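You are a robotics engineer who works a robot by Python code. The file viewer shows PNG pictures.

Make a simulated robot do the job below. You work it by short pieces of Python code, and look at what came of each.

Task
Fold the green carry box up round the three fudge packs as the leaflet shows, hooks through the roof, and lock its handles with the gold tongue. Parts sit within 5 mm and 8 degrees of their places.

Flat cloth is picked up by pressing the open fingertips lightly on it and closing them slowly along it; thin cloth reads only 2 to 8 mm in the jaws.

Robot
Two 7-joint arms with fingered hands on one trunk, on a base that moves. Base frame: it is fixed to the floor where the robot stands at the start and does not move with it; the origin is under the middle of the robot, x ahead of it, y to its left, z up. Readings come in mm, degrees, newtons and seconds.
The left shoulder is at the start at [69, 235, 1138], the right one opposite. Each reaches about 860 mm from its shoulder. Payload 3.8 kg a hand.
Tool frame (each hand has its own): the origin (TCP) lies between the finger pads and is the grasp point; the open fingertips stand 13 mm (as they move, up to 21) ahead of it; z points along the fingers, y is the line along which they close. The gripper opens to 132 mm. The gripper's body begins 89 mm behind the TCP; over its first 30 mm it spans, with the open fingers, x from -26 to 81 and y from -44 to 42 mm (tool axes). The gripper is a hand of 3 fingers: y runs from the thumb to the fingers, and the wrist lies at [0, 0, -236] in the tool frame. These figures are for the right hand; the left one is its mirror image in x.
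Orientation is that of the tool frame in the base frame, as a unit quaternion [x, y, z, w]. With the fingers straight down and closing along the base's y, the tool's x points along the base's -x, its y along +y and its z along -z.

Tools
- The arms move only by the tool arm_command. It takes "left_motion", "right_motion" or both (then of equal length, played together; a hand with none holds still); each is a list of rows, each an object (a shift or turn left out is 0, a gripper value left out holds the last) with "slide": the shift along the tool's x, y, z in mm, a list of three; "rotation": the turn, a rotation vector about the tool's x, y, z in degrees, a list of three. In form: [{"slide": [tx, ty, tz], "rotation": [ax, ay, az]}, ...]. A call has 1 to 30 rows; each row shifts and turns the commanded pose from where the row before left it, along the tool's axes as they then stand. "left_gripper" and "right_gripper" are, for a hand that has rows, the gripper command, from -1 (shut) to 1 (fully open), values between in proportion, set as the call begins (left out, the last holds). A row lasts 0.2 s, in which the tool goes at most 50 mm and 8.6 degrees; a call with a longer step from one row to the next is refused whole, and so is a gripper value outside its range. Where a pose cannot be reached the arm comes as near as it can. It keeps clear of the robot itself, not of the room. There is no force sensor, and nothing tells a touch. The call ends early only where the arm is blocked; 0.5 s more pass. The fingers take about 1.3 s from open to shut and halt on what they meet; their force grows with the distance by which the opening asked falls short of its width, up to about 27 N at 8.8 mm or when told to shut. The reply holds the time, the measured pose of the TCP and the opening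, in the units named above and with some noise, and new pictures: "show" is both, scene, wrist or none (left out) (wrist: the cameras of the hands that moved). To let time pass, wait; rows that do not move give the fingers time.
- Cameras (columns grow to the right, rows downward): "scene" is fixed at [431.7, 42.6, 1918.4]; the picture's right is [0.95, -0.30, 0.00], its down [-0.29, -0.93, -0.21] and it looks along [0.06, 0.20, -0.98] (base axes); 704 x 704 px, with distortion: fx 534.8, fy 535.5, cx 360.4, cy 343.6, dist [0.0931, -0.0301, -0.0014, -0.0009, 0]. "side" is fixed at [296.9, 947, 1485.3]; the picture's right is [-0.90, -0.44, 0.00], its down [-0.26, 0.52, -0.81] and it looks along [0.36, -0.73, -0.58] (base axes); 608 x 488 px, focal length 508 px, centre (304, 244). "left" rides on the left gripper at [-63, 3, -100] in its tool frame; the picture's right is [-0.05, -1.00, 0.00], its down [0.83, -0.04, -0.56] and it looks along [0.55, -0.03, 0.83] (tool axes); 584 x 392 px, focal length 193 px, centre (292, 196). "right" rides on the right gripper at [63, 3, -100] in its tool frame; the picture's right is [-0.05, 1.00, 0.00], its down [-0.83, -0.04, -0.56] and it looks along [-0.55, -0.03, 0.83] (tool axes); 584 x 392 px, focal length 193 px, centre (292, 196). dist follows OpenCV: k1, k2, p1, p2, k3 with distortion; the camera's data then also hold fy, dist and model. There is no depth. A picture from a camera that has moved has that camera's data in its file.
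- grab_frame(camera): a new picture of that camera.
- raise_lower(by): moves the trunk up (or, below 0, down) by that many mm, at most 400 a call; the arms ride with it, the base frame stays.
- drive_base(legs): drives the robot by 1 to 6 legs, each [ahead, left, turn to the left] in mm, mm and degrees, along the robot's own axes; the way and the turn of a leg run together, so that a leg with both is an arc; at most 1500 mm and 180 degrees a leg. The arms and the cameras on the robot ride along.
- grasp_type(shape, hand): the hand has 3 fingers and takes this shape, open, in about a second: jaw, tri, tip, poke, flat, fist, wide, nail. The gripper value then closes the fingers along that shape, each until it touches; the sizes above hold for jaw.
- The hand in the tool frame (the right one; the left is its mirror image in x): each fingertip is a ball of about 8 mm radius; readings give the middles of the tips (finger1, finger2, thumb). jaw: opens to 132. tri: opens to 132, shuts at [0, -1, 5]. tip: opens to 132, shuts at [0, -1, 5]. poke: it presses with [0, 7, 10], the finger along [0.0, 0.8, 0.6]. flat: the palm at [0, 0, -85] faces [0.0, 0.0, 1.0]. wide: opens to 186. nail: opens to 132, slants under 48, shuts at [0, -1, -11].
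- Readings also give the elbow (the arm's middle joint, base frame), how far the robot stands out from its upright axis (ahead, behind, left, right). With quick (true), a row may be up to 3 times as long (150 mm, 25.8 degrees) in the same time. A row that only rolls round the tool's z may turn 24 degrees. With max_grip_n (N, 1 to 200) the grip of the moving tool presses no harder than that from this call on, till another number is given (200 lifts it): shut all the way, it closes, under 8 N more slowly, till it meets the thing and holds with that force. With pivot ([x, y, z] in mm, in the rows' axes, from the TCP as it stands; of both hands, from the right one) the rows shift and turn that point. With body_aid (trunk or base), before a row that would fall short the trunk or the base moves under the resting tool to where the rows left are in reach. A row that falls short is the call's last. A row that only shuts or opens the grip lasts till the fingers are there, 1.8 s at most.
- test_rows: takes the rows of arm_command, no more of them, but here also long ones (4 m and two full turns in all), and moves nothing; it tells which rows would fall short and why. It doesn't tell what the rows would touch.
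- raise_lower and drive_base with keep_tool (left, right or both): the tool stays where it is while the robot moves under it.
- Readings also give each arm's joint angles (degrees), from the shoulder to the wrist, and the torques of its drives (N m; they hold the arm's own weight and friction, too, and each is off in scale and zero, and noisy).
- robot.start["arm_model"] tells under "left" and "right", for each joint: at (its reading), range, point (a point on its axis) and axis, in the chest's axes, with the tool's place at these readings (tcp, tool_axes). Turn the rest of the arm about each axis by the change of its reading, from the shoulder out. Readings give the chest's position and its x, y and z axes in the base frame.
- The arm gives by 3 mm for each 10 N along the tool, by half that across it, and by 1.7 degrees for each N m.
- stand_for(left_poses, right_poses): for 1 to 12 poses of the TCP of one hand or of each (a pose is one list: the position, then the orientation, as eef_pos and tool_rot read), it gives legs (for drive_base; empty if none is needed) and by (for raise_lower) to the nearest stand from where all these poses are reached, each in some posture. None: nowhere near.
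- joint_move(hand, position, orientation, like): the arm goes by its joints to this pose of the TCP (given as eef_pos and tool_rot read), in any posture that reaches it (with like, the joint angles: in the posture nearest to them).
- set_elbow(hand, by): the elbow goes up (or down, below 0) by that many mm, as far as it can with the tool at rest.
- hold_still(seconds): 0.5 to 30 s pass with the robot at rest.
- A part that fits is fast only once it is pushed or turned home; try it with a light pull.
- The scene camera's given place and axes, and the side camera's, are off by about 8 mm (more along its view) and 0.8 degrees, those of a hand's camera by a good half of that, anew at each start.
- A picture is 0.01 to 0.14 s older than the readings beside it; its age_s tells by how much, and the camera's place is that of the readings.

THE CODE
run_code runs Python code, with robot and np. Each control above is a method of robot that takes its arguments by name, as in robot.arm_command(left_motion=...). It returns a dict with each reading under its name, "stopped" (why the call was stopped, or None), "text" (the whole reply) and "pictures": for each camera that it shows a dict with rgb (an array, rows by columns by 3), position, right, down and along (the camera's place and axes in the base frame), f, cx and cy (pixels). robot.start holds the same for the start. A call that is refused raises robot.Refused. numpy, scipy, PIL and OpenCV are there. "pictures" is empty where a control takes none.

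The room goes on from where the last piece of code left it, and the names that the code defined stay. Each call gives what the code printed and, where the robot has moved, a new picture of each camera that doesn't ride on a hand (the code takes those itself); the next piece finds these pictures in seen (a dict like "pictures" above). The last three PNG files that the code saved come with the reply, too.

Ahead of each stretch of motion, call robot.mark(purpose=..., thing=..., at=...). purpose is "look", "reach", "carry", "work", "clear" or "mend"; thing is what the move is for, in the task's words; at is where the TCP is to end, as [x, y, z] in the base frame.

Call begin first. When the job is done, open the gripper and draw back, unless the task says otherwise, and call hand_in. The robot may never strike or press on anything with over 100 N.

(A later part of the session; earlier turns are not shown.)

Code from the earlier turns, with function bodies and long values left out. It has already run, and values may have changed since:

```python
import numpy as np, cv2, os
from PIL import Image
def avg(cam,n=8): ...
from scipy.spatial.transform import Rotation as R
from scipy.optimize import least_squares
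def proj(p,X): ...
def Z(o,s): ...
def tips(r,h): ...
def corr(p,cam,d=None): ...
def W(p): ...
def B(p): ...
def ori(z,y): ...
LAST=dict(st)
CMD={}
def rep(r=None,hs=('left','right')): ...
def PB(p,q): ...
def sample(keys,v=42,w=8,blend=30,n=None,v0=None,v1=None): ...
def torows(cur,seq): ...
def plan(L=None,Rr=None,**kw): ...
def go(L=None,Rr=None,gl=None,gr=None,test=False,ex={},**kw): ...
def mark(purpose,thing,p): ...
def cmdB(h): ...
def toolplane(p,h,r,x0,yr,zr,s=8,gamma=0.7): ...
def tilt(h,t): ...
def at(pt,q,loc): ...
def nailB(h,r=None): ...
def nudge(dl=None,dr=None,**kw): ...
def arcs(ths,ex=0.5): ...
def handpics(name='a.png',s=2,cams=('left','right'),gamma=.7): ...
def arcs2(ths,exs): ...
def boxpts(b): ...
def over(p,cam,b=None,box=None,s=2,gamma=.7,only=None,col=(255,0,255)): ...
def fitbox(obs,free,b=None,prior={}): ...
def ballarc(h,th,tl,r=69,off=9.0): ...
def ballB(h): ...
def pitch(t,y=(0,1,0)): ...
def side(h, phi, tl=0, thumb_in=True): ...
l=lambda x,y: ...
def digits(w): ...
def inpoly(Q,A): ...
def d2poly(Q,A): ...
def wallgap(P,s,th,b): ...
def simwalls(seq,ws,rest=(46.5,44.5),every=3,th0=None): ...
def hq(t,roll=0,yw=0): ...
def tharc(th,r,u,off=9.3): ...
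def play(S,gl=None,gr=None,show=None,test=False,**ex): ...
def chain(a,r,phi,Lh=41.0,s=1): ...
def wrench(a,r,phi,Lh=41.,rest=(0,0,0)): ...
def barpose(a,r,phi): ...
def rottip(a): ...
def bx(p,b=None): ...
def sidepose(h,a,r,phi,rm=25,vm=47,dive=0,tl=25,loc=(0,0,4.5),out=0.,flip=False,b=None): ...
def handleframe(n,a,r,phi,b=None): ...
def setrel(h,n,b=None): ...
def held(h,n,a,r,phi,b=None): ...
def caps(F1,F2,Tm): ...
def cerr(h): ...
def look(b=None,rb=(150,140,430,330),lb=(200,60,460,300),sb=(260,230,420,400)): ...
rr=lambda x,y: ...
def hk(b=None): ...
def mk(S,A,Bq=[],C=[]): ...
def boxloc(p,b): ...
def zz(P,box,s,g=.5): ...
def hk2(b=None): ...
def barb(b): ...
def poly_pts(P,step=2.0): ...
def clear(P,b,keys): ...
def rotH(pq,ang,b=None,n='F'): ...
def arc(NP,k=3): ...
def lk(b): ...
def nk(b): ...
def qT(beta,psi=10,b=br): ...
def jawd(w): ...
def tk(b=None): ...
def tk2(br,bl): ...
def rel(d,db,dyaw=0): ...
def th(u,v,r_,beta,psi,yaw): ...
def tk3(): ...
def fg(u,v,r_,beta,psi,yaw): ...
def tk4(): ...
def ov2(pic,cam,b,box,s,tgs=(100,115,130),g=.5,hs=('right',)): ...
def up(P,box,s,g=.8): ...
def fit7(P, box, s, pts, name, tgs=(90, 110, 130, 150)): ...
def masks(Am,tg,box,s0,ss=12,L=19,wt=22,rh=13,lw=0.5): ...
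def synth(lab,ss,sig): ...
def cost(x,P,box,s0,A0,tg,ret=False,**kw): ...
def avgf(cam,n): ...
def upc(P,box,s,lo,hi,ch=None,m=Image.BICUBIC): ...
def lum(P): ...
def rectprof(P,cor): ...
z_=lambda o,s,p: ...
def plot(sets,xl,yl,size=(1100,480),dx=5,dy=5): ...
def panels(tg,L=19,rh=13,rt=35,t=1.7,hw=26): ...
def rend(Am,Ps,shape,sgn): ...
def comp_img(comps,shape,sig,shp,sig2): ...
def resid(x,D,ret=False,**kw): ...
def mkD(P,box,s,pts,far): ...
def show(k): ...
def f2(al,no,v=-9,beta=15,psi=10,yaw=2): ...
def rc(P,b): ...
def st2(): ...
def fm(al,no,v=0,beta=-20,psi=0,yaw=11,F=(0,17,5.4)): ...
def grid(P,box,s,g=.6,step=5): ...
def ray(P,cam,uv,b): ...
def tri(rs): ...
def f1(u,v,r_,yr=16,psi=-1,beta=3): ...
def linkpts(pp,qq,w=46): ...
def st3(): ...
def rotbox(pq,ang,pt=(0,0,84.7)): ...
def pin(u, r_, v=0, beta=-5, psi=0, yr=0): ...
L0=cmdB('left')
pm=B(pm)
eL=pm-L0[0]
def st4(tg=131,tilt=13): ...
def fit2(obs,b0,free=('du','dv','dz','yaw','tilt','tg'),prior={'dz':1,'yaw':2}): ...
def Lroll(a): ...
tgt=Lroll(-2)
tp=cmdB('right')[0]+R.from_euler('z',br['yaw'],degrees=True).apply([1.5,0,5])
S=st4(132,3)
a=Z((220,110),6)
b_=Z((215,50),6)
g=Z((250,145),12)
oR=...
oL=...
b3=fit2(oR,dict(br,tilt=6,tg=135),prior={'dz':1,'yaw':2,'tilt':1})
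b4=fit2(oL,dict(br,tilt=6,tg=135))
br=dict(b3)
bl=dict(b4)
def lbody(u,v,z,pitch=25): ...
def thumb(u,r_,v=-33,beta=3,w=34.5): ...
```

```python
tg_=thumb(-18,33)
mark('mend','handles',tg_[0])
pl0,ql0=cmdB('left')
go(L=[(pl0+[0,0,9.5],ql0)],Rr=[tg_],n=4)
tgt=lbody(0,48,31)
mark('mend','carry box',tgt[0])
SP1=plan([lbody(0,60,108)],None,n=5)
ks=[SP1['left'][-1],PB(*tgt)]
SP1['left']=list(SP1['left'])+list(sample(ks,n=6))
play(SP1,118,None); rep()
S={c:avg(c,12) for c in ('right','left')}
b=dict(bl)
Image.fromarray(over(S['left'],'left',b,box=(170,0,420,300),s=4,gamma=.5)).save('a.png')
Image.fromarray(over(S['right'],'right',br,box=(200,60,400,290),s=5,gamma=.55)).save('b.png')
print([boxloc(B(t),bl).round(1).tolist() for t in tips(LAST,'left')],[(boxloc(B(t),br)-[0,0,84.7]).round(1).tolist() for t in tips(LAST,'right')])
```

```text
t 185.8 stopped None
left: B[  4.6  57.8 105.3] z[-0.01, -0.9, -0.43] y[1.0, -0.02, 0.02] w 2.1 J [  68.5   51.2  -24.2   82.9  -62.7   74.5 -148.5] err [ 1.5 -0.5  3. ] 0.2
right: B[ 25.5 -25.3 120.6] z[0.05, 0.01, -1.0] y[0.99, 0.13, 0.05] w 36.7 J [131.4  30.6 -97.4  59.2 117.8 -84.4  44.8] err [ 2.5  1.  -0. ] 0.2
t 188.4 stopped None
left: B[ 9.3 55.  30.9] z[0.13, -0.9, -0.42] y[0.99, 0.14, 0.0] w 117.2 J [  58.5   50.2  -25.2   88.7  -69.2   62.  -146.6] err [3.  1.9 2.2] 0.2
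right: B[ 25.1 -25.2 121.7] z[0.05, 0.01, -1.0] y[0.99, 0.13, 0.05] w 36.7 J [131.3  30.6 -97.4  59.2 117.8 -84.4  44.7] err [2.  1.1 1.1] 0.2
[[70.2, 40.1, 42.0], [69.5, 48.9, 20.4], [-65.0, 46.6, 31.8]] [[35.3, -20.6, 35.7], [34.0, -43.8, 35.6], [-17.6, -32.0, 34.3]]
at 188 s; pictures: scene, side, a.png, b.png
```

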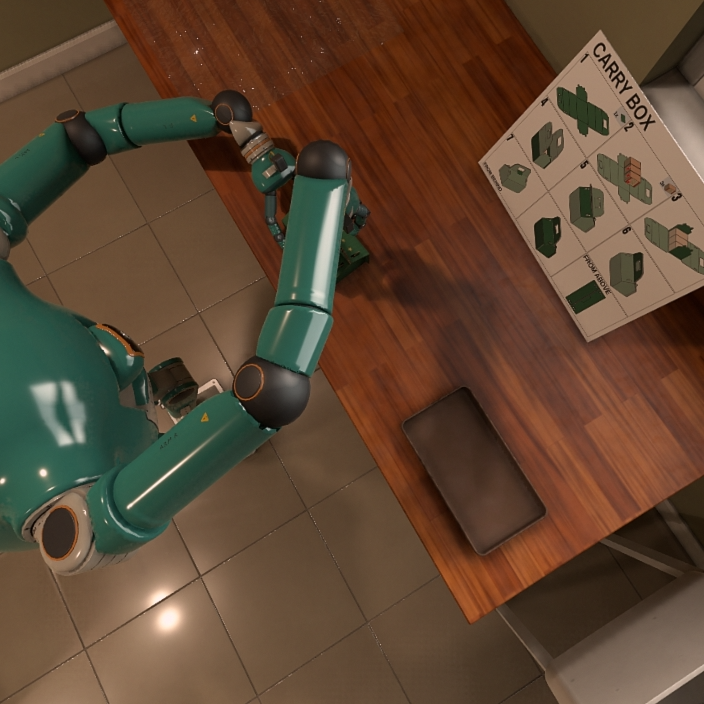

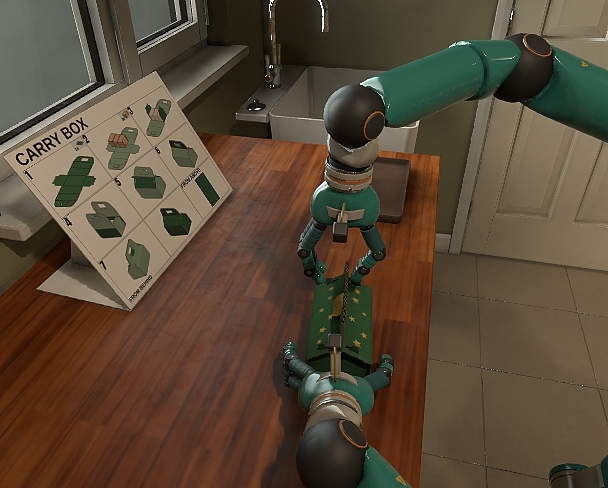

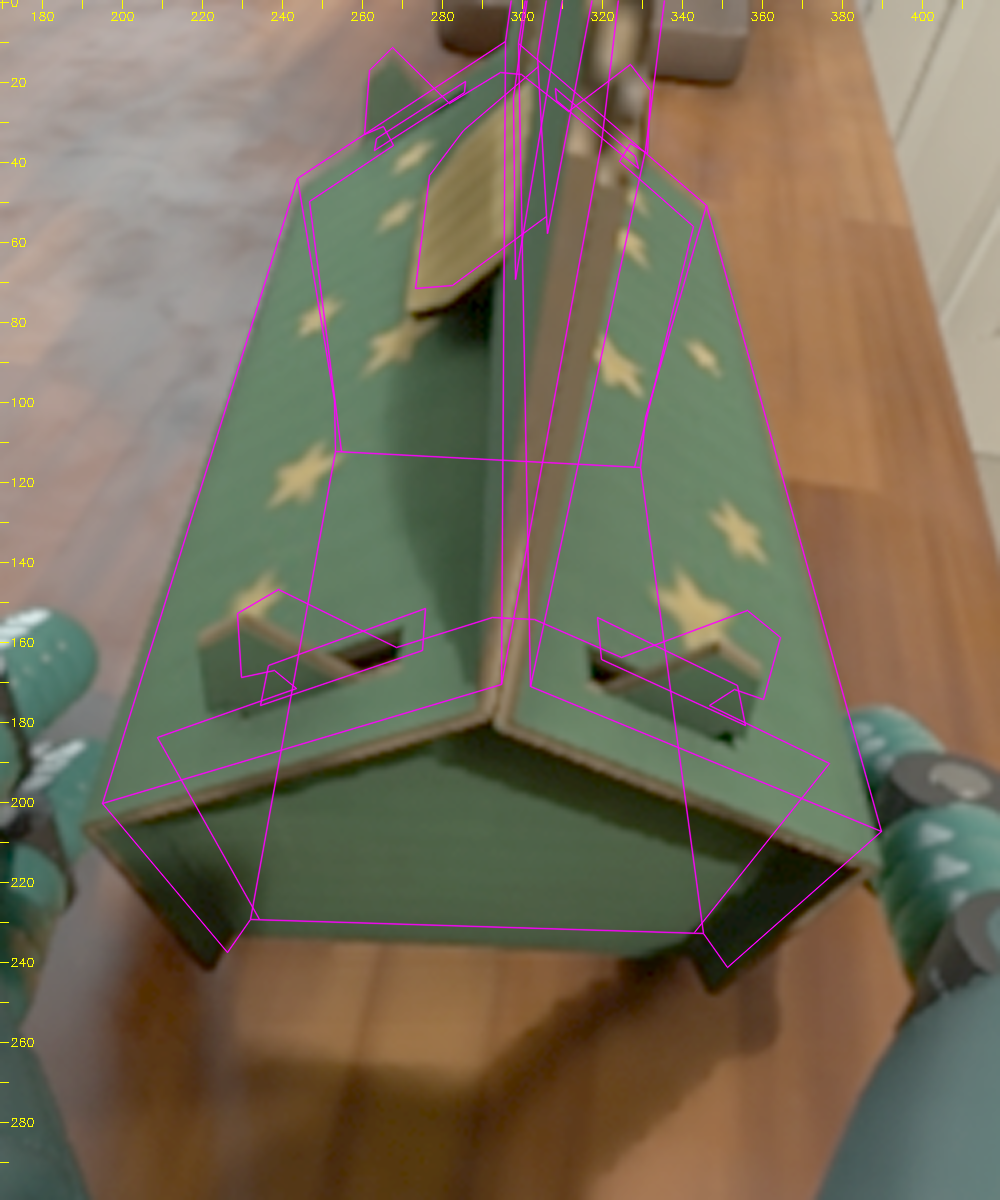

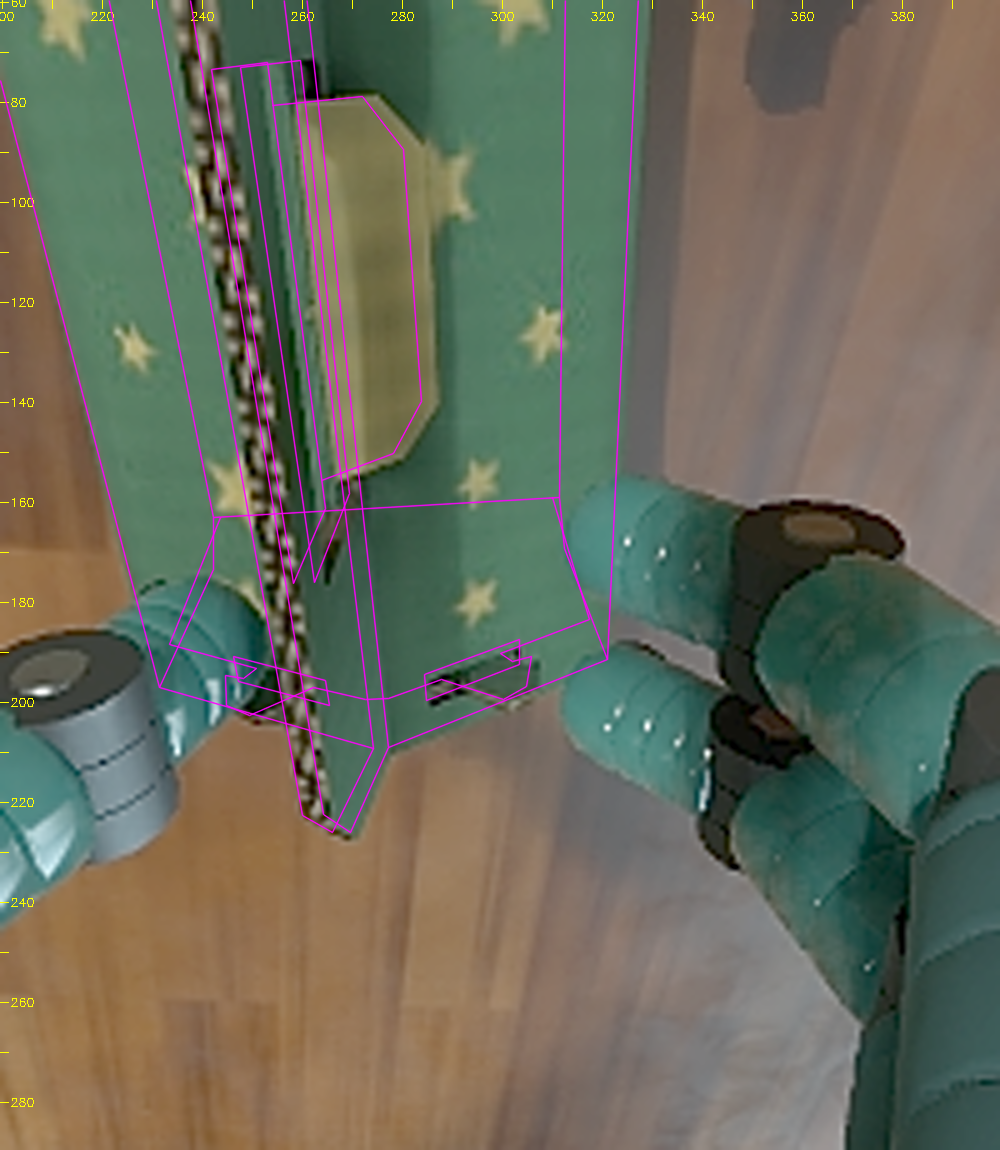

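```python
mark('mend','carry box',cmdB('left')[0])
SP={'left':[CMD['left']]*4}
play(SP,0,None,max_grip_n=22); rep()
S={c:avg(c,12) for c in ('right','left')}
grid(S['left'],(180,0,400,260),4.5 if False else 4,step=10).save('a.png')
grid(S['left'],(255,0,345,100),11).save('b.png')
print([boxloc(B(t),bl).round(1).tolist() for t in tips(LAST,'left')])
```

```text
t 190.7 stopped None
left: B[ 9.4 55.2 31.1] z[0.13, -0.9, -0.42] y[0.99, 0.14, 0.0] w 80.9 J [  58.4   50.3  -25.2   88.9  -69.4   61.8 -146.5] err [3.1 2.1 2.4] 0.3
right: B[ 24.9 -25.3 121.7] z[0.05, 0.01, -1.0] y[0.99, 0.13, 0.05] w 36.7 J [131.3  30.6 -97.4  59.2 117.8 -84.4  44.7] err [1.9 1.  1.1] 0.2
[[51.2, 40.0, 42.5], [51.4, 50.9, 21.7], [-48.8, 46.2, 31.3]]
at 191 s; pictures: scene, side, a.png, b.png
```

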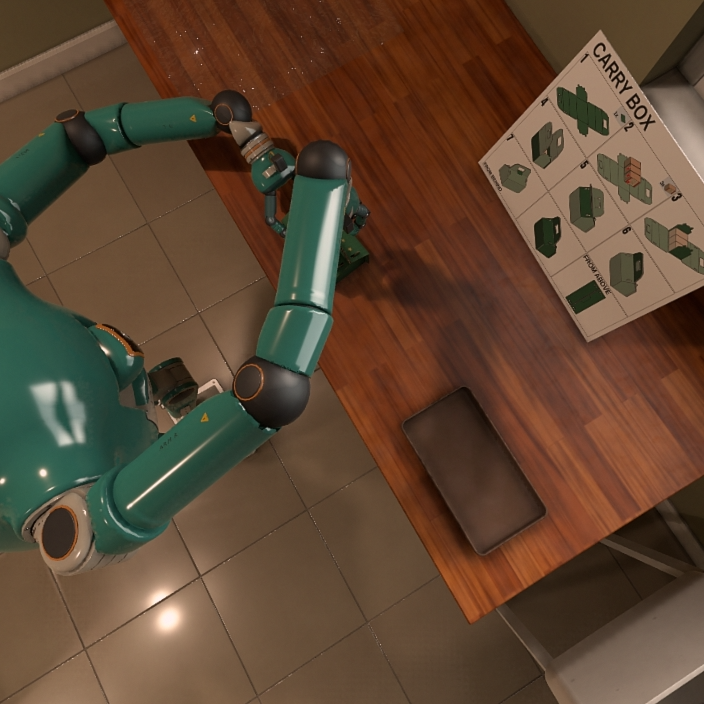

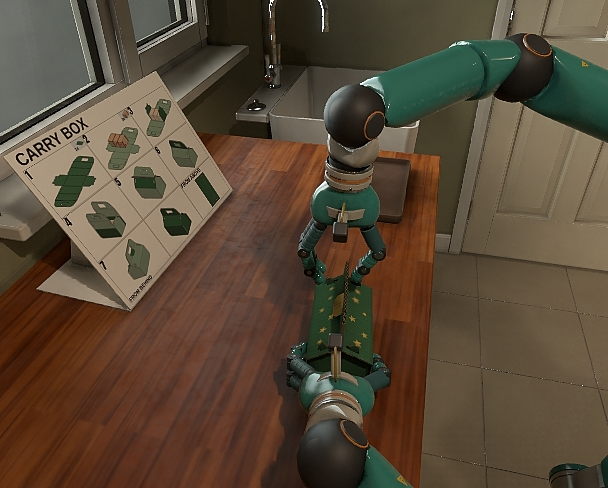

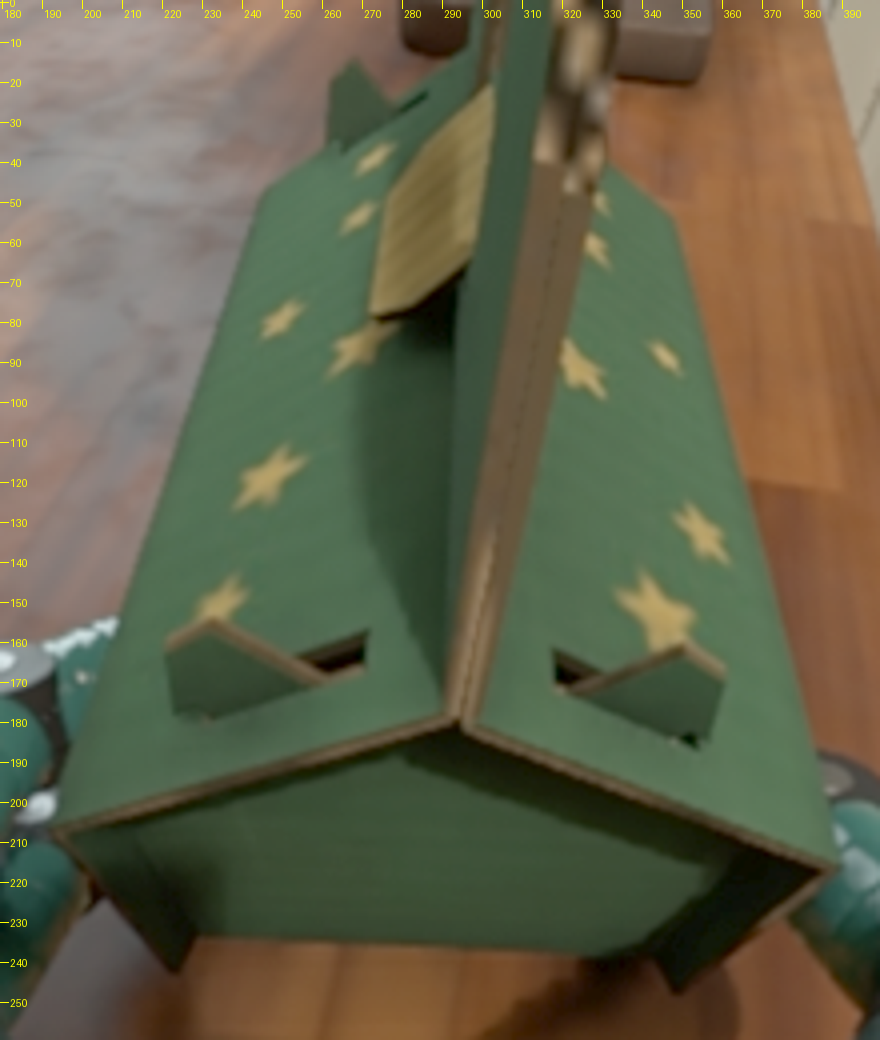

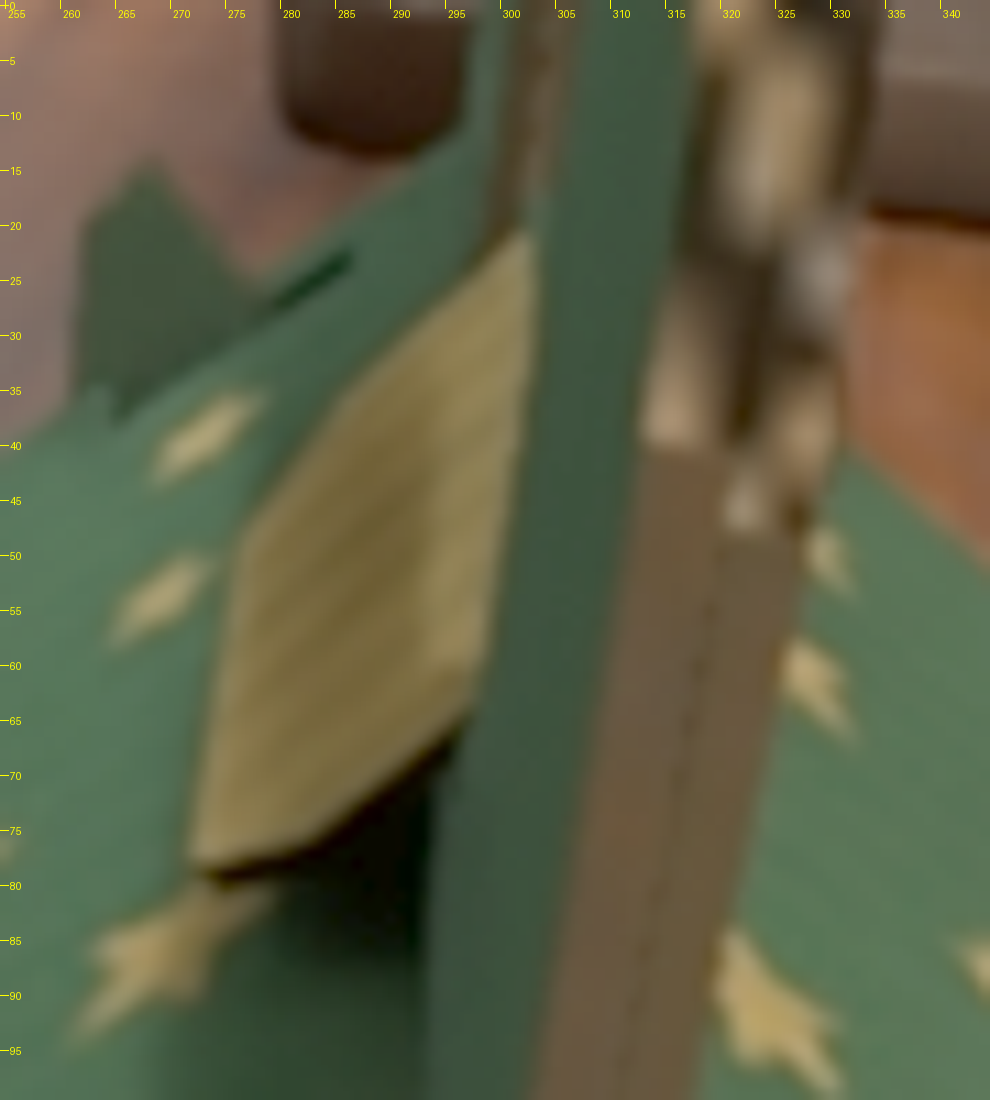

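```python
a=Z((180,0),4); g=Z((255,0),11)
def baseobs(P): return [('left',P,k,i,a(*uv)) for k,i,uv in (('rF',0,(60,833)),('rF',1,(452,720)),('rN',1,(470,724)),('rN',0,(830,870)),('wF',1,(177,970)),('wN',1,(678,992)),('rF',3,(266,194)),('rN',3,(674,219)))]
oL=baseobs(S['left'])+[('left',S['left'],'tg',i,g(*uv)) for i,uv in ((5,(525,228)),(4,(345,400)),(3,(243,540)),(2,(190,862)),(1,(310,840)))]+[('left',S['left'],'hF',1,a(548,162)),('left',S['left'],'hN',1,a(578,190))]
b4=fit2(oL,dict(bl),free=('du','dv','dz','yaw','tilt','tg','wN','wF','rN','rF'),prior={'dz':1,'yaw':2,'wN':2,'wF':2,'rN':2,'rF':2})
Image.fromarray(over(S['left'],'left',b4,box=(180,0,400,260),s=4,gamma=.5)).save('a.png')
Image.fromarray(over(S['left'],'left',b4,box=(255,0,345,100),s=11,gamma=.5,only=['tg','oN','oF'])).save('b.png')
```

```text
{'du': 13.7, 'dv': 7.9, 'dz': -2.2, 'yaw': 7.3, 'tilt': 6.1, 'tg': 137.6, 'wN': 87.8, 'wF': 89.9, 'rN': 62.9, 'rF': 59.5} abs tongue 131.5 res [-0.3 -0.5  0.4 -0.8 -0.6  0.2  0.6 -0.5  0.   0.4  0.6  0.4  0.7 -1.  -0.4 -0.4  0.6 -1.8 -0.9  0.4  0.1 -0.2  0.5 -0.1 -2.3  0.7 -0.5  0.6  0.4  0.3  0.2
 -0.4 -0.   0.9 -0.  -1.6]
at 191 s; pictures: a.png, b.png
```

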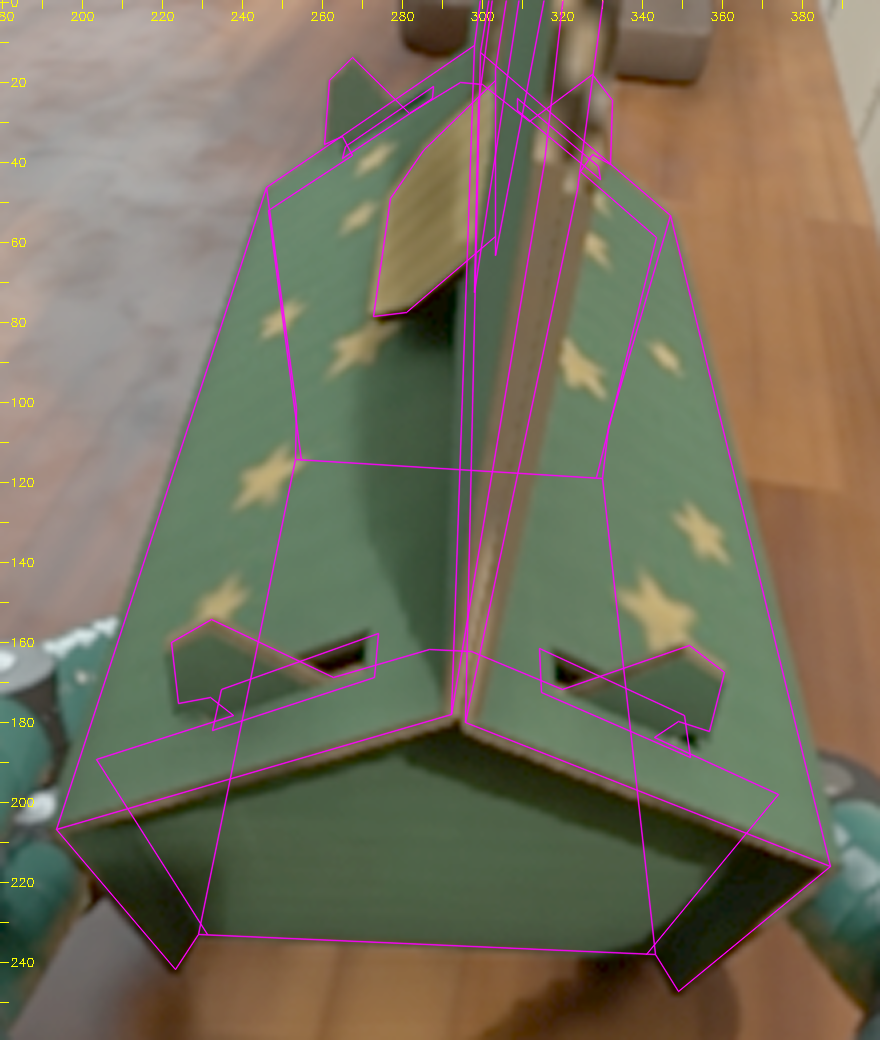

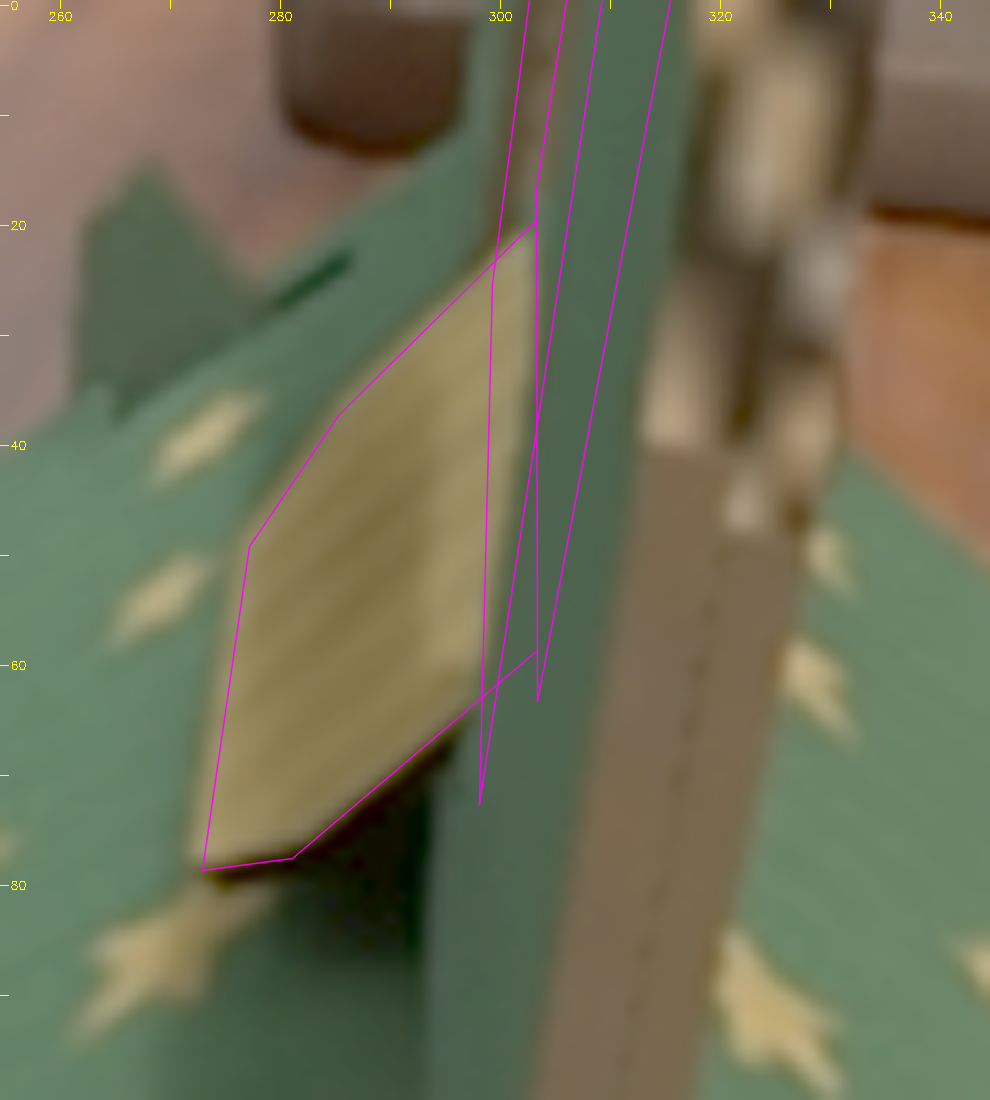

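```python
bl=dict(b4)
tgt=thumb(13,33)
mark('mend','gold tongue',tgt[0])
go(Rr=[tgt],n=7)
def st5(tilt,tg):
    rep(hs=('left',))
    print([(boxloc(B(t),br)-[0,0,84.7]).round(1).tolist() for t in tips(LAST,'right')])
    S={c:avg(c,12) for c in ('right','left')}
    b=dict(bl,hN=-60.8-tilt,hF=-60.6+tilt,tg=tg)
    Image.fromarray(over(S['left'],'left',b,box=(180,0,400,260),s=4,gamma=.5)).save('a.png')
    grid(S['left'],(245,0,335,110),10,g=.5).save('b.png')
    grid(S['right'],(180,40,380,260),5,step=10).save('c.png')
    return S
Sprev=S; S=st5(-28,125)
```

```text
t 192.6 stopped None
right: B[ 52.6 -21.4 123. ] z[0.04, 0.0, -1.0] y[0.99, 0.13, 0.04] w 37.1 J [129.6  24.5 -96.5  45.  117.4 -88.3  37.5] err [-1.2  0.9  2.4] 0.6
t 192.6 stopped None
left: B[11.  54.1 32.8] z[0.14, -0.9, -0.42] y[0.99, 0.15, -0.01] w 81.0 J [  58.5   50.4  -25.3   88.8  -69.5   61.4 -145.3] err [4.7 1.  4.1] 1.0
[[63.1, -20.4, 36.8], [61.7, -43.6, 36.7], [7.7, -32.0, 34.4]]
at 193 s; pictures: scene, side, a.png, b.png, c.png
```

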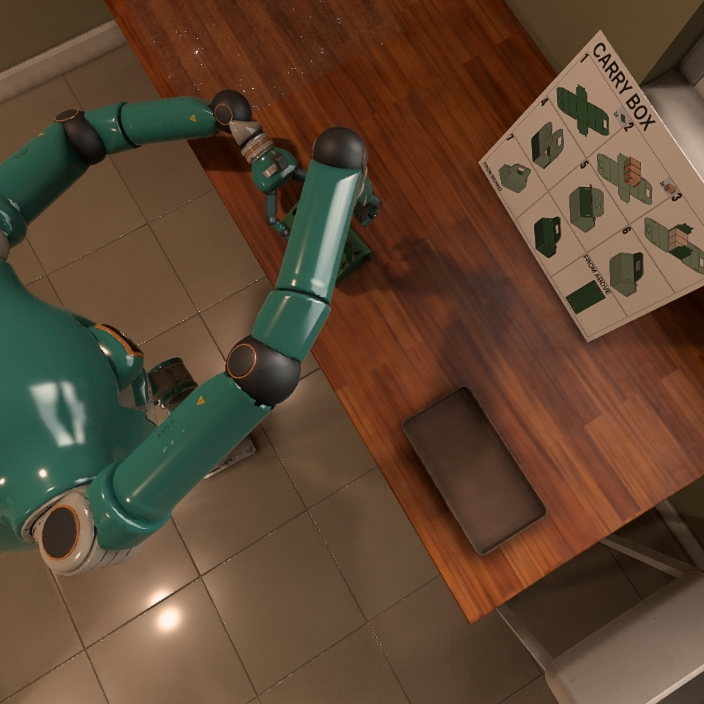

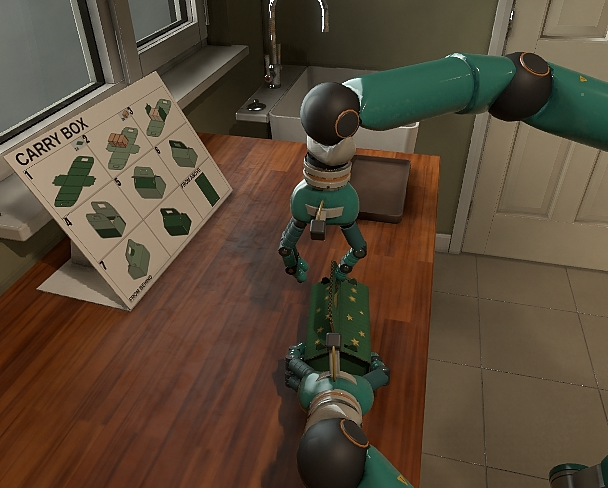

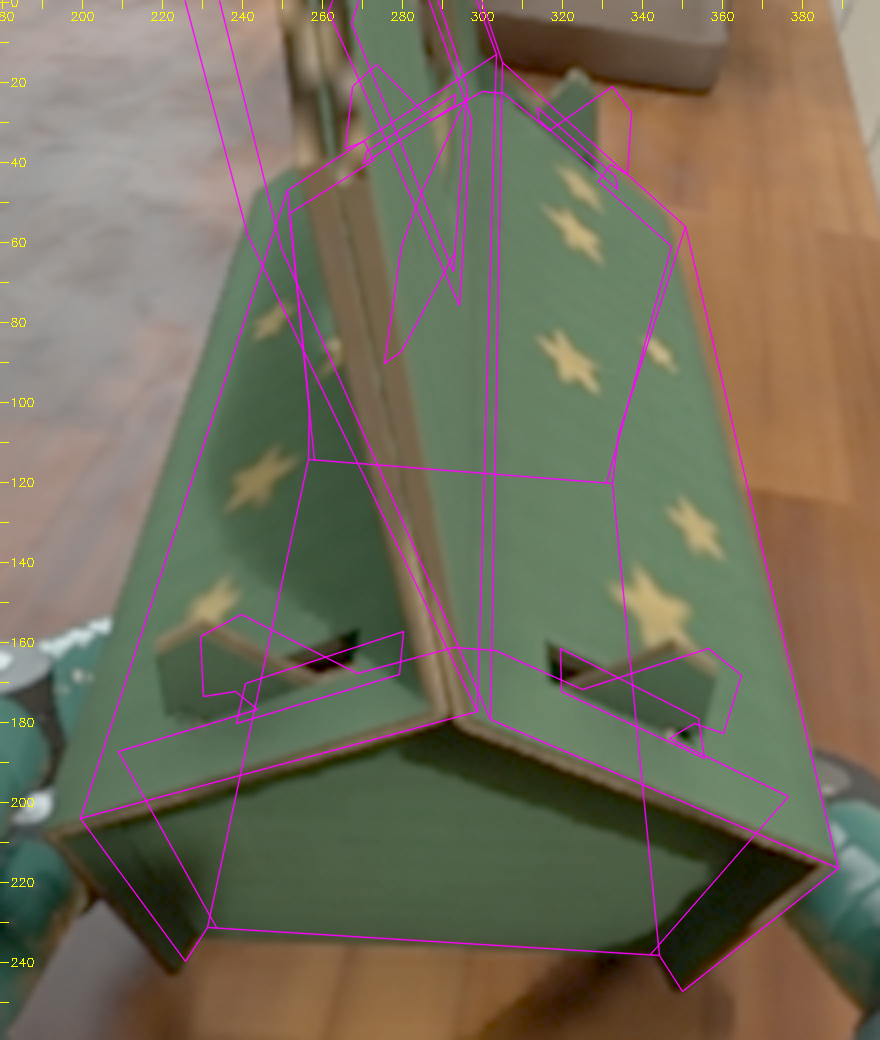

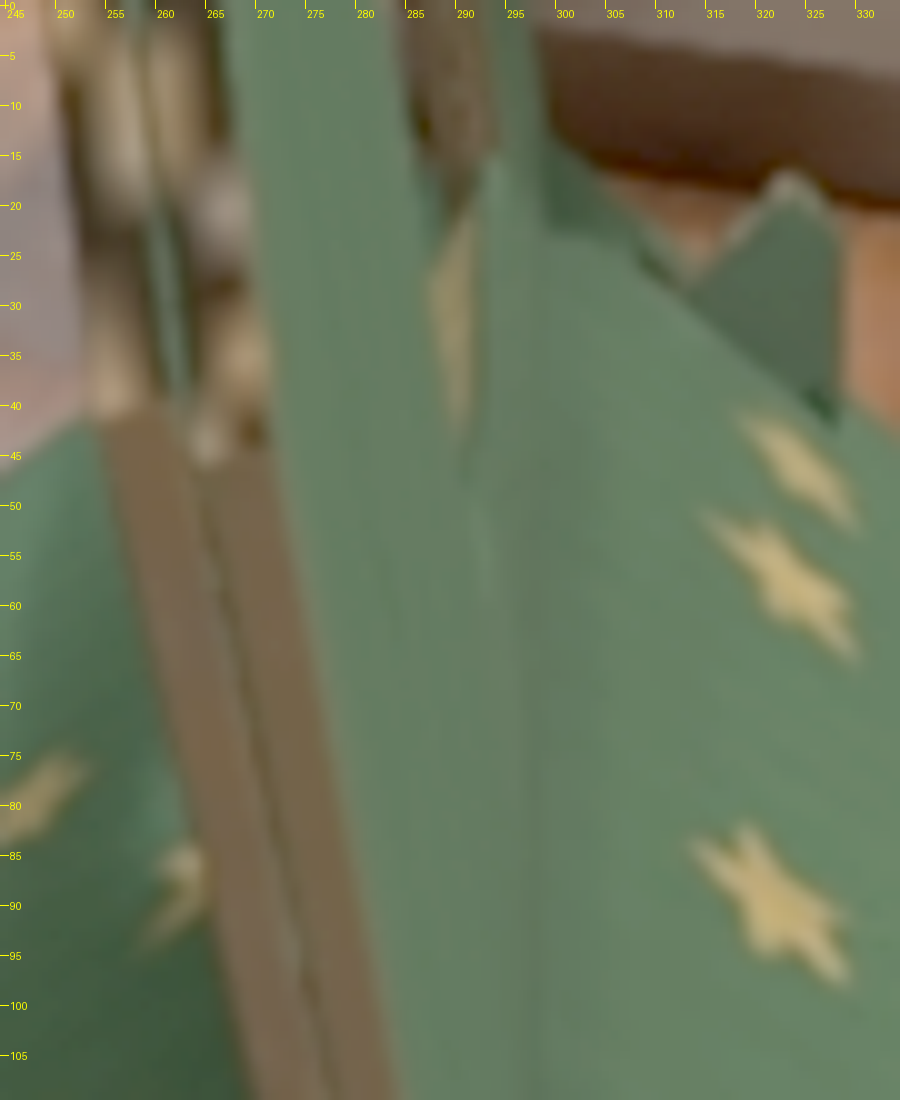

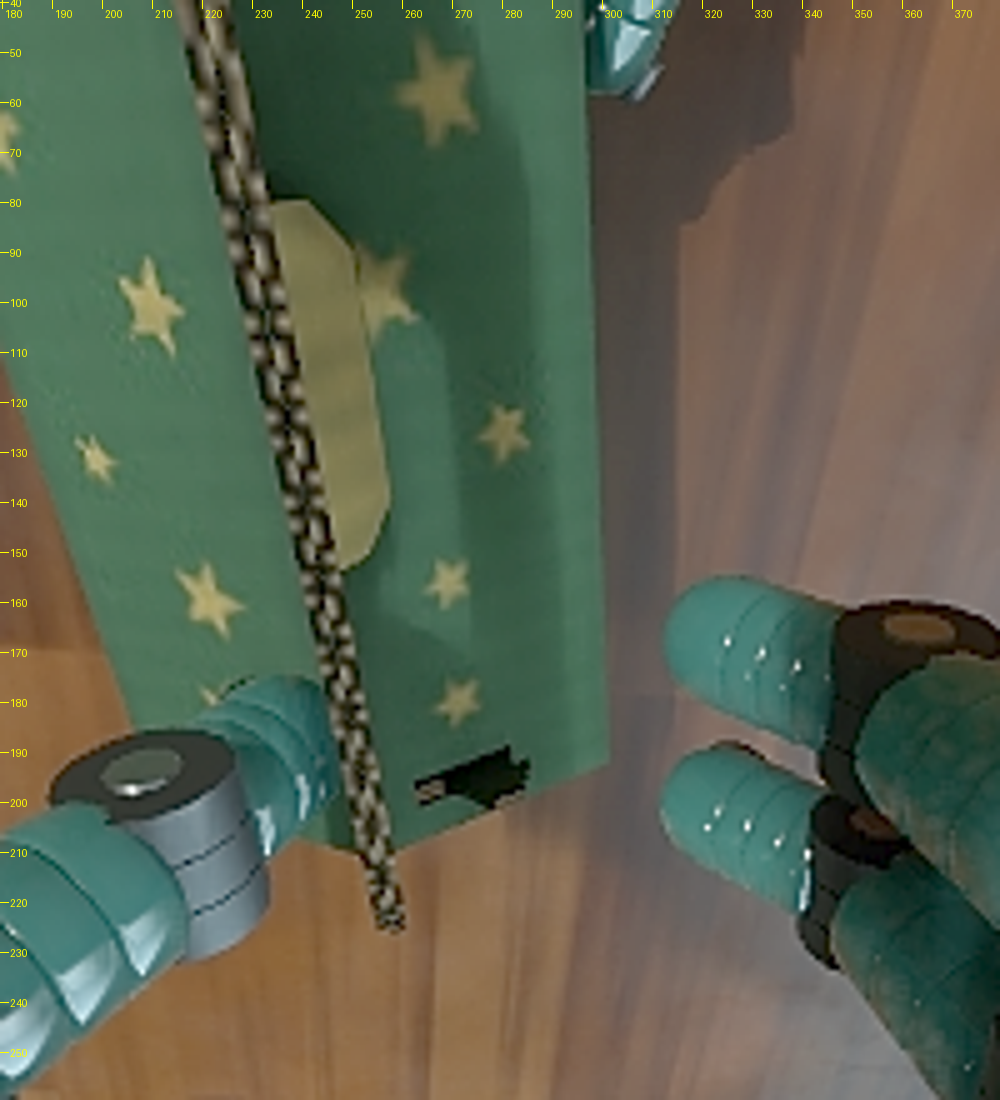

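```python
def fitL(P,pts,b0):
    a=Z((180,0),4); keys=(('rF',0),('rF',1),('rN',1),('rN',0),('wF',1),('wN',1),('rF',3),('rN',3),('hF',1),('hN',1))
    return fit2([('left',P,k,i,a(*uv)) for (k,i),uv in zip(keys,pts)],b0,free=('du','dv','dz','yaw','tilt','wN','wF'),prior={'dz':1,'yaw':2,'wN':2,'wF':2})
bL=fitL(S['left'],[(52,835),(438,718),(458,720),(818,866),(175,972),(676,992),(259,195),(665,218),(322,165),(357,182)],dict(bl,tilt=-16))
c_=Z((180,40),5)
oR=[('right',S['right'],k,i,c_(*uv)) for k,i,uv in (('tg',1,(305,200)),('tg',2,(355,247)),('tg',3,(390,510)),('tg',4,(372,560)),('rF',3,(608,762)),('rF',2,(362,855)))]
bR=fit2(oR,dict(bL),free=('du','dv','dz','yaw','tilt','tg'),prior={'dz':1,'yaw':1,'tilt':1})
print('tip',rc(boxpts(bR)['tg'][2],bR))
Image.fromarray(over(S['right'],'right',bR,box=(180,40,380,260),s=5,gamma=.55)).save('a.png')
```

```text
{'du': 18.0, 'dv': 9.7, 'dz': -1.0, 'yaw': 8.4, 'tilt': -13.7, 'wN': 87.8, 'wF': 89.9} abs tongue 151.3 res [-1.4 -1.6  1.9 -1.   0.1  0.5  0.7  0.1 -2.4 -0.1 -1.6  0.2  0.1 -1.9 -0.7  0.5 -0.1  0.   0.2  1.   1.2  0.5  0.   0. ]
{'du': 14.8, 'dv': 7.3, 'dz': -1.1, 'yaw': 8.8, 'tilt': -13.6, 'tg': 125.2} abs tongue 138.8 res [ 0.1 -0.2 -0.3  0.7  1.  -1.2 -0.3 -0.5 -2.   0.6  0.7  1.  -0.1  0.4  0.1]
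tip [11.9 16.   4.3]
at 193 s; pictures: a.png
```

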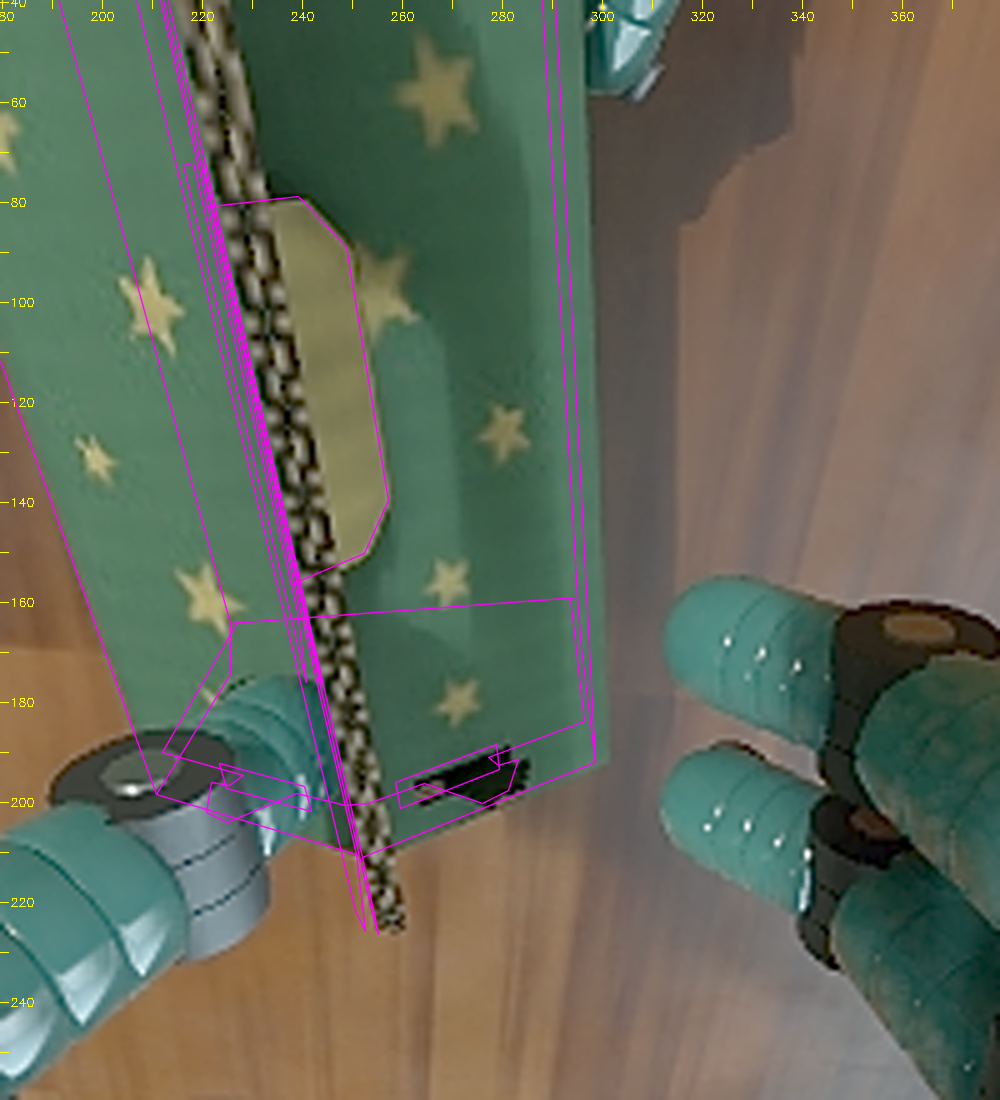

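```python
def fit3(obs,lines,b0,free=('du','dv','dz','yaw','roll','tilt','tg'),prior={'dz':1,'yaw':2,'roll':1},quiet=False):
    b=dict(b0); b.setdefault('roll',0)
    def mk(x):
        bb=dict(b); bb.update(zip(free,x)); bb['hN']=90-bb['wN']-bb['rN']-bb['tilt']; bb['hF']=90-bb['wF']-bb['rF']+bb['tilt']; return bb
    def pts(bb):
        o=boxpts(dict(bb,du=0,dv=0,dz=0,yaw=0))
        a=np.radians(bb['tg']-bb['tilt']); o['tg']=o['tg']+.85*np.array([-np.cos(a),0,np.sin(a)])
        o['hM']=(o['hN']+o['hF'])/2
        for k,s in (('rN',-1),('rF',1)): o[k+'t']=o[k]+.85*np.array([s*.49,0,.87])
        Rt=R.from_euler('z',bb['yaw'],degrees=True)*R.from_euler('y',bb['roll'],degrees=True)
        return {k:W(Rt.apply(v-[0,0,60])+[bb['du'],bb['dv'],bb['dz']+60]) for k,v in o.items()}
    def f(x):
        bb=mk(x); o=pts(bb); r=[]
        for cam,p,k,i,uv in obs: r+=list(proj(corr(p,cam),o[k][i])[0]+.5-np.array(uv))
        for cam,p,k,i,j,uv in lines:
            A_,B_=proj(corr(p,cam),o[k][[i,j]])+.5; d=(B_-A_)/np.linalg.norm(B_-A_); e=np.array(uv)-A_; r.append(d[0]*e[1]-d[1]*e[0])
        for k,sg in prior.items(): r.append((bb[k]-b[k])/sg)
        return np.array(r)
    s=least_squares(f,[b[k] for k in free],loss='soft_l1'); bb=mk([float(x) for x in s.x])
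    print({k:round(bb[k],1) for k in free},'abs tongue',round(bb['tg']-bb['tilt'],1),'' if quiet else s.fun.round(1)); return bb
def obsR5(P,tg,eave,top):
    c_=Z((180,40),5)
    o=[('right',P,k,i,c_(*uv)) for k,i,uv in tg]
    l=[('right',P,'rFt',0,3,c_(*uv)) for uv in eave[0]]+[('right',P,'rNt',0,3,c_(*uv)) for uv in eave[1]]+[('right',P,'hM',2,3,c_(*uv)) for uv in top]
    return o,l
o,l=obsR5(S['right'],(('tg',1,(305,200)),('tg',2,(355,247)),('tg',3,(390,510)),('tg',4,(372,560)),('rFt',3,(608,762))),([(586,110),(598,450)],[(0,350),(130,725)]),[(205,10),(300,500),(385,900)])
l.append(('right',S['right'],'rFt',2,3,c_(420,840)))
b5=dict(bl,wN=88.8,wF=88.8,rN=61.3,rF=61.3,tilt=-15,tg=133,du=16)
bR=fit3(o,l,b5)
a=Z((180,0),4); keys=(('rF',0),('rF',1),('rN',1),('rN',0),('wF',1),('wN',1),('rF',3),('rN',3),('hF',1),('hN',1))
pts=[(52,835),(438,718),(458,720),(818,866),(175,972),(676,992),(259,195),(665,218),(322,165),(357,182)]
bL=fit3([('left',S['left'],k,i,a(*uv)) for (k,i),uv in zip(keys,pts)],[],b5,free=('du','dv','dz','yaw','roll','tilt'),prior={'dz':1,'yaw':2,'roll':3})
print('tip',rc(boxpts(bR)['tg'][2],bR))
```

```text
{'du': 15.5, 'dv': 7.3, 'dz': -0.9, 'yaw': 8.1, 'roll': 0.5, 'tilt': -15.2, 'tg': 134.2} abs tongue 149.4 [ 1.4 -0.1 -0.5  0.8  0.1 -1.7 -0.  -0.9 -0.5  1.2 -0.5 -0.6  0.6  0.6 -0.4  0.5 -0.2 -0.3  1.2  0.4  0.5]
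{'du': 17.0, 'dv': 9.4, 'dz': -1.3, 'yaw': 8.3, 'roll': 0.9, 'tilt': -12.7} abs tongue 145.7 [-1.2 -1.   0.5  0.2 -0.9 -0.2  0.5 -0.3  0.1  0.1  0.6  0.1  0.3 -0.6 -0.5  0.1  2.   3.5 -1.2 -0.4  0.9  0.5  0.3]
tip [11.2 16.   2. ]
at 193 s; pictures: none, as the robot has not moved
```

```python
tgt=thumb(27.5,31.5)
mark('mend','gold tongue',tgt[0])
go(Rr=[tgt],n=5)
Sprev=S; S=st5(-33,120)
```

```text
t 194.1 stopped None
right: B[ 67.5 -19.4 122.3] z[0.04, 0.01, -1.0] y[0.99, 0.13, 0.04] w 36.2 J [128.4  19.6 -96.1  34.  116.9 -90.9  32. ] err [-0.7  1.   3.2] 0.7
t 194.1 stopped None
left: B[12.7 55.8 32. ] z[0.15, -0.9, -0.42] y[0.99, 0.17, -0.02] w 81.1 J [  58.6   50.4  -25.3   88.7  -69.6   61.1 -144.7] err [6.4 2.8 3.3] 1.9
[[78.1, -20.4, 36.1], [76.8, -43.6, 36.0], [24.2, -31.6, 34.2]]
at 194 s; pictures: scene, side, a.png, b.png, c.png
```

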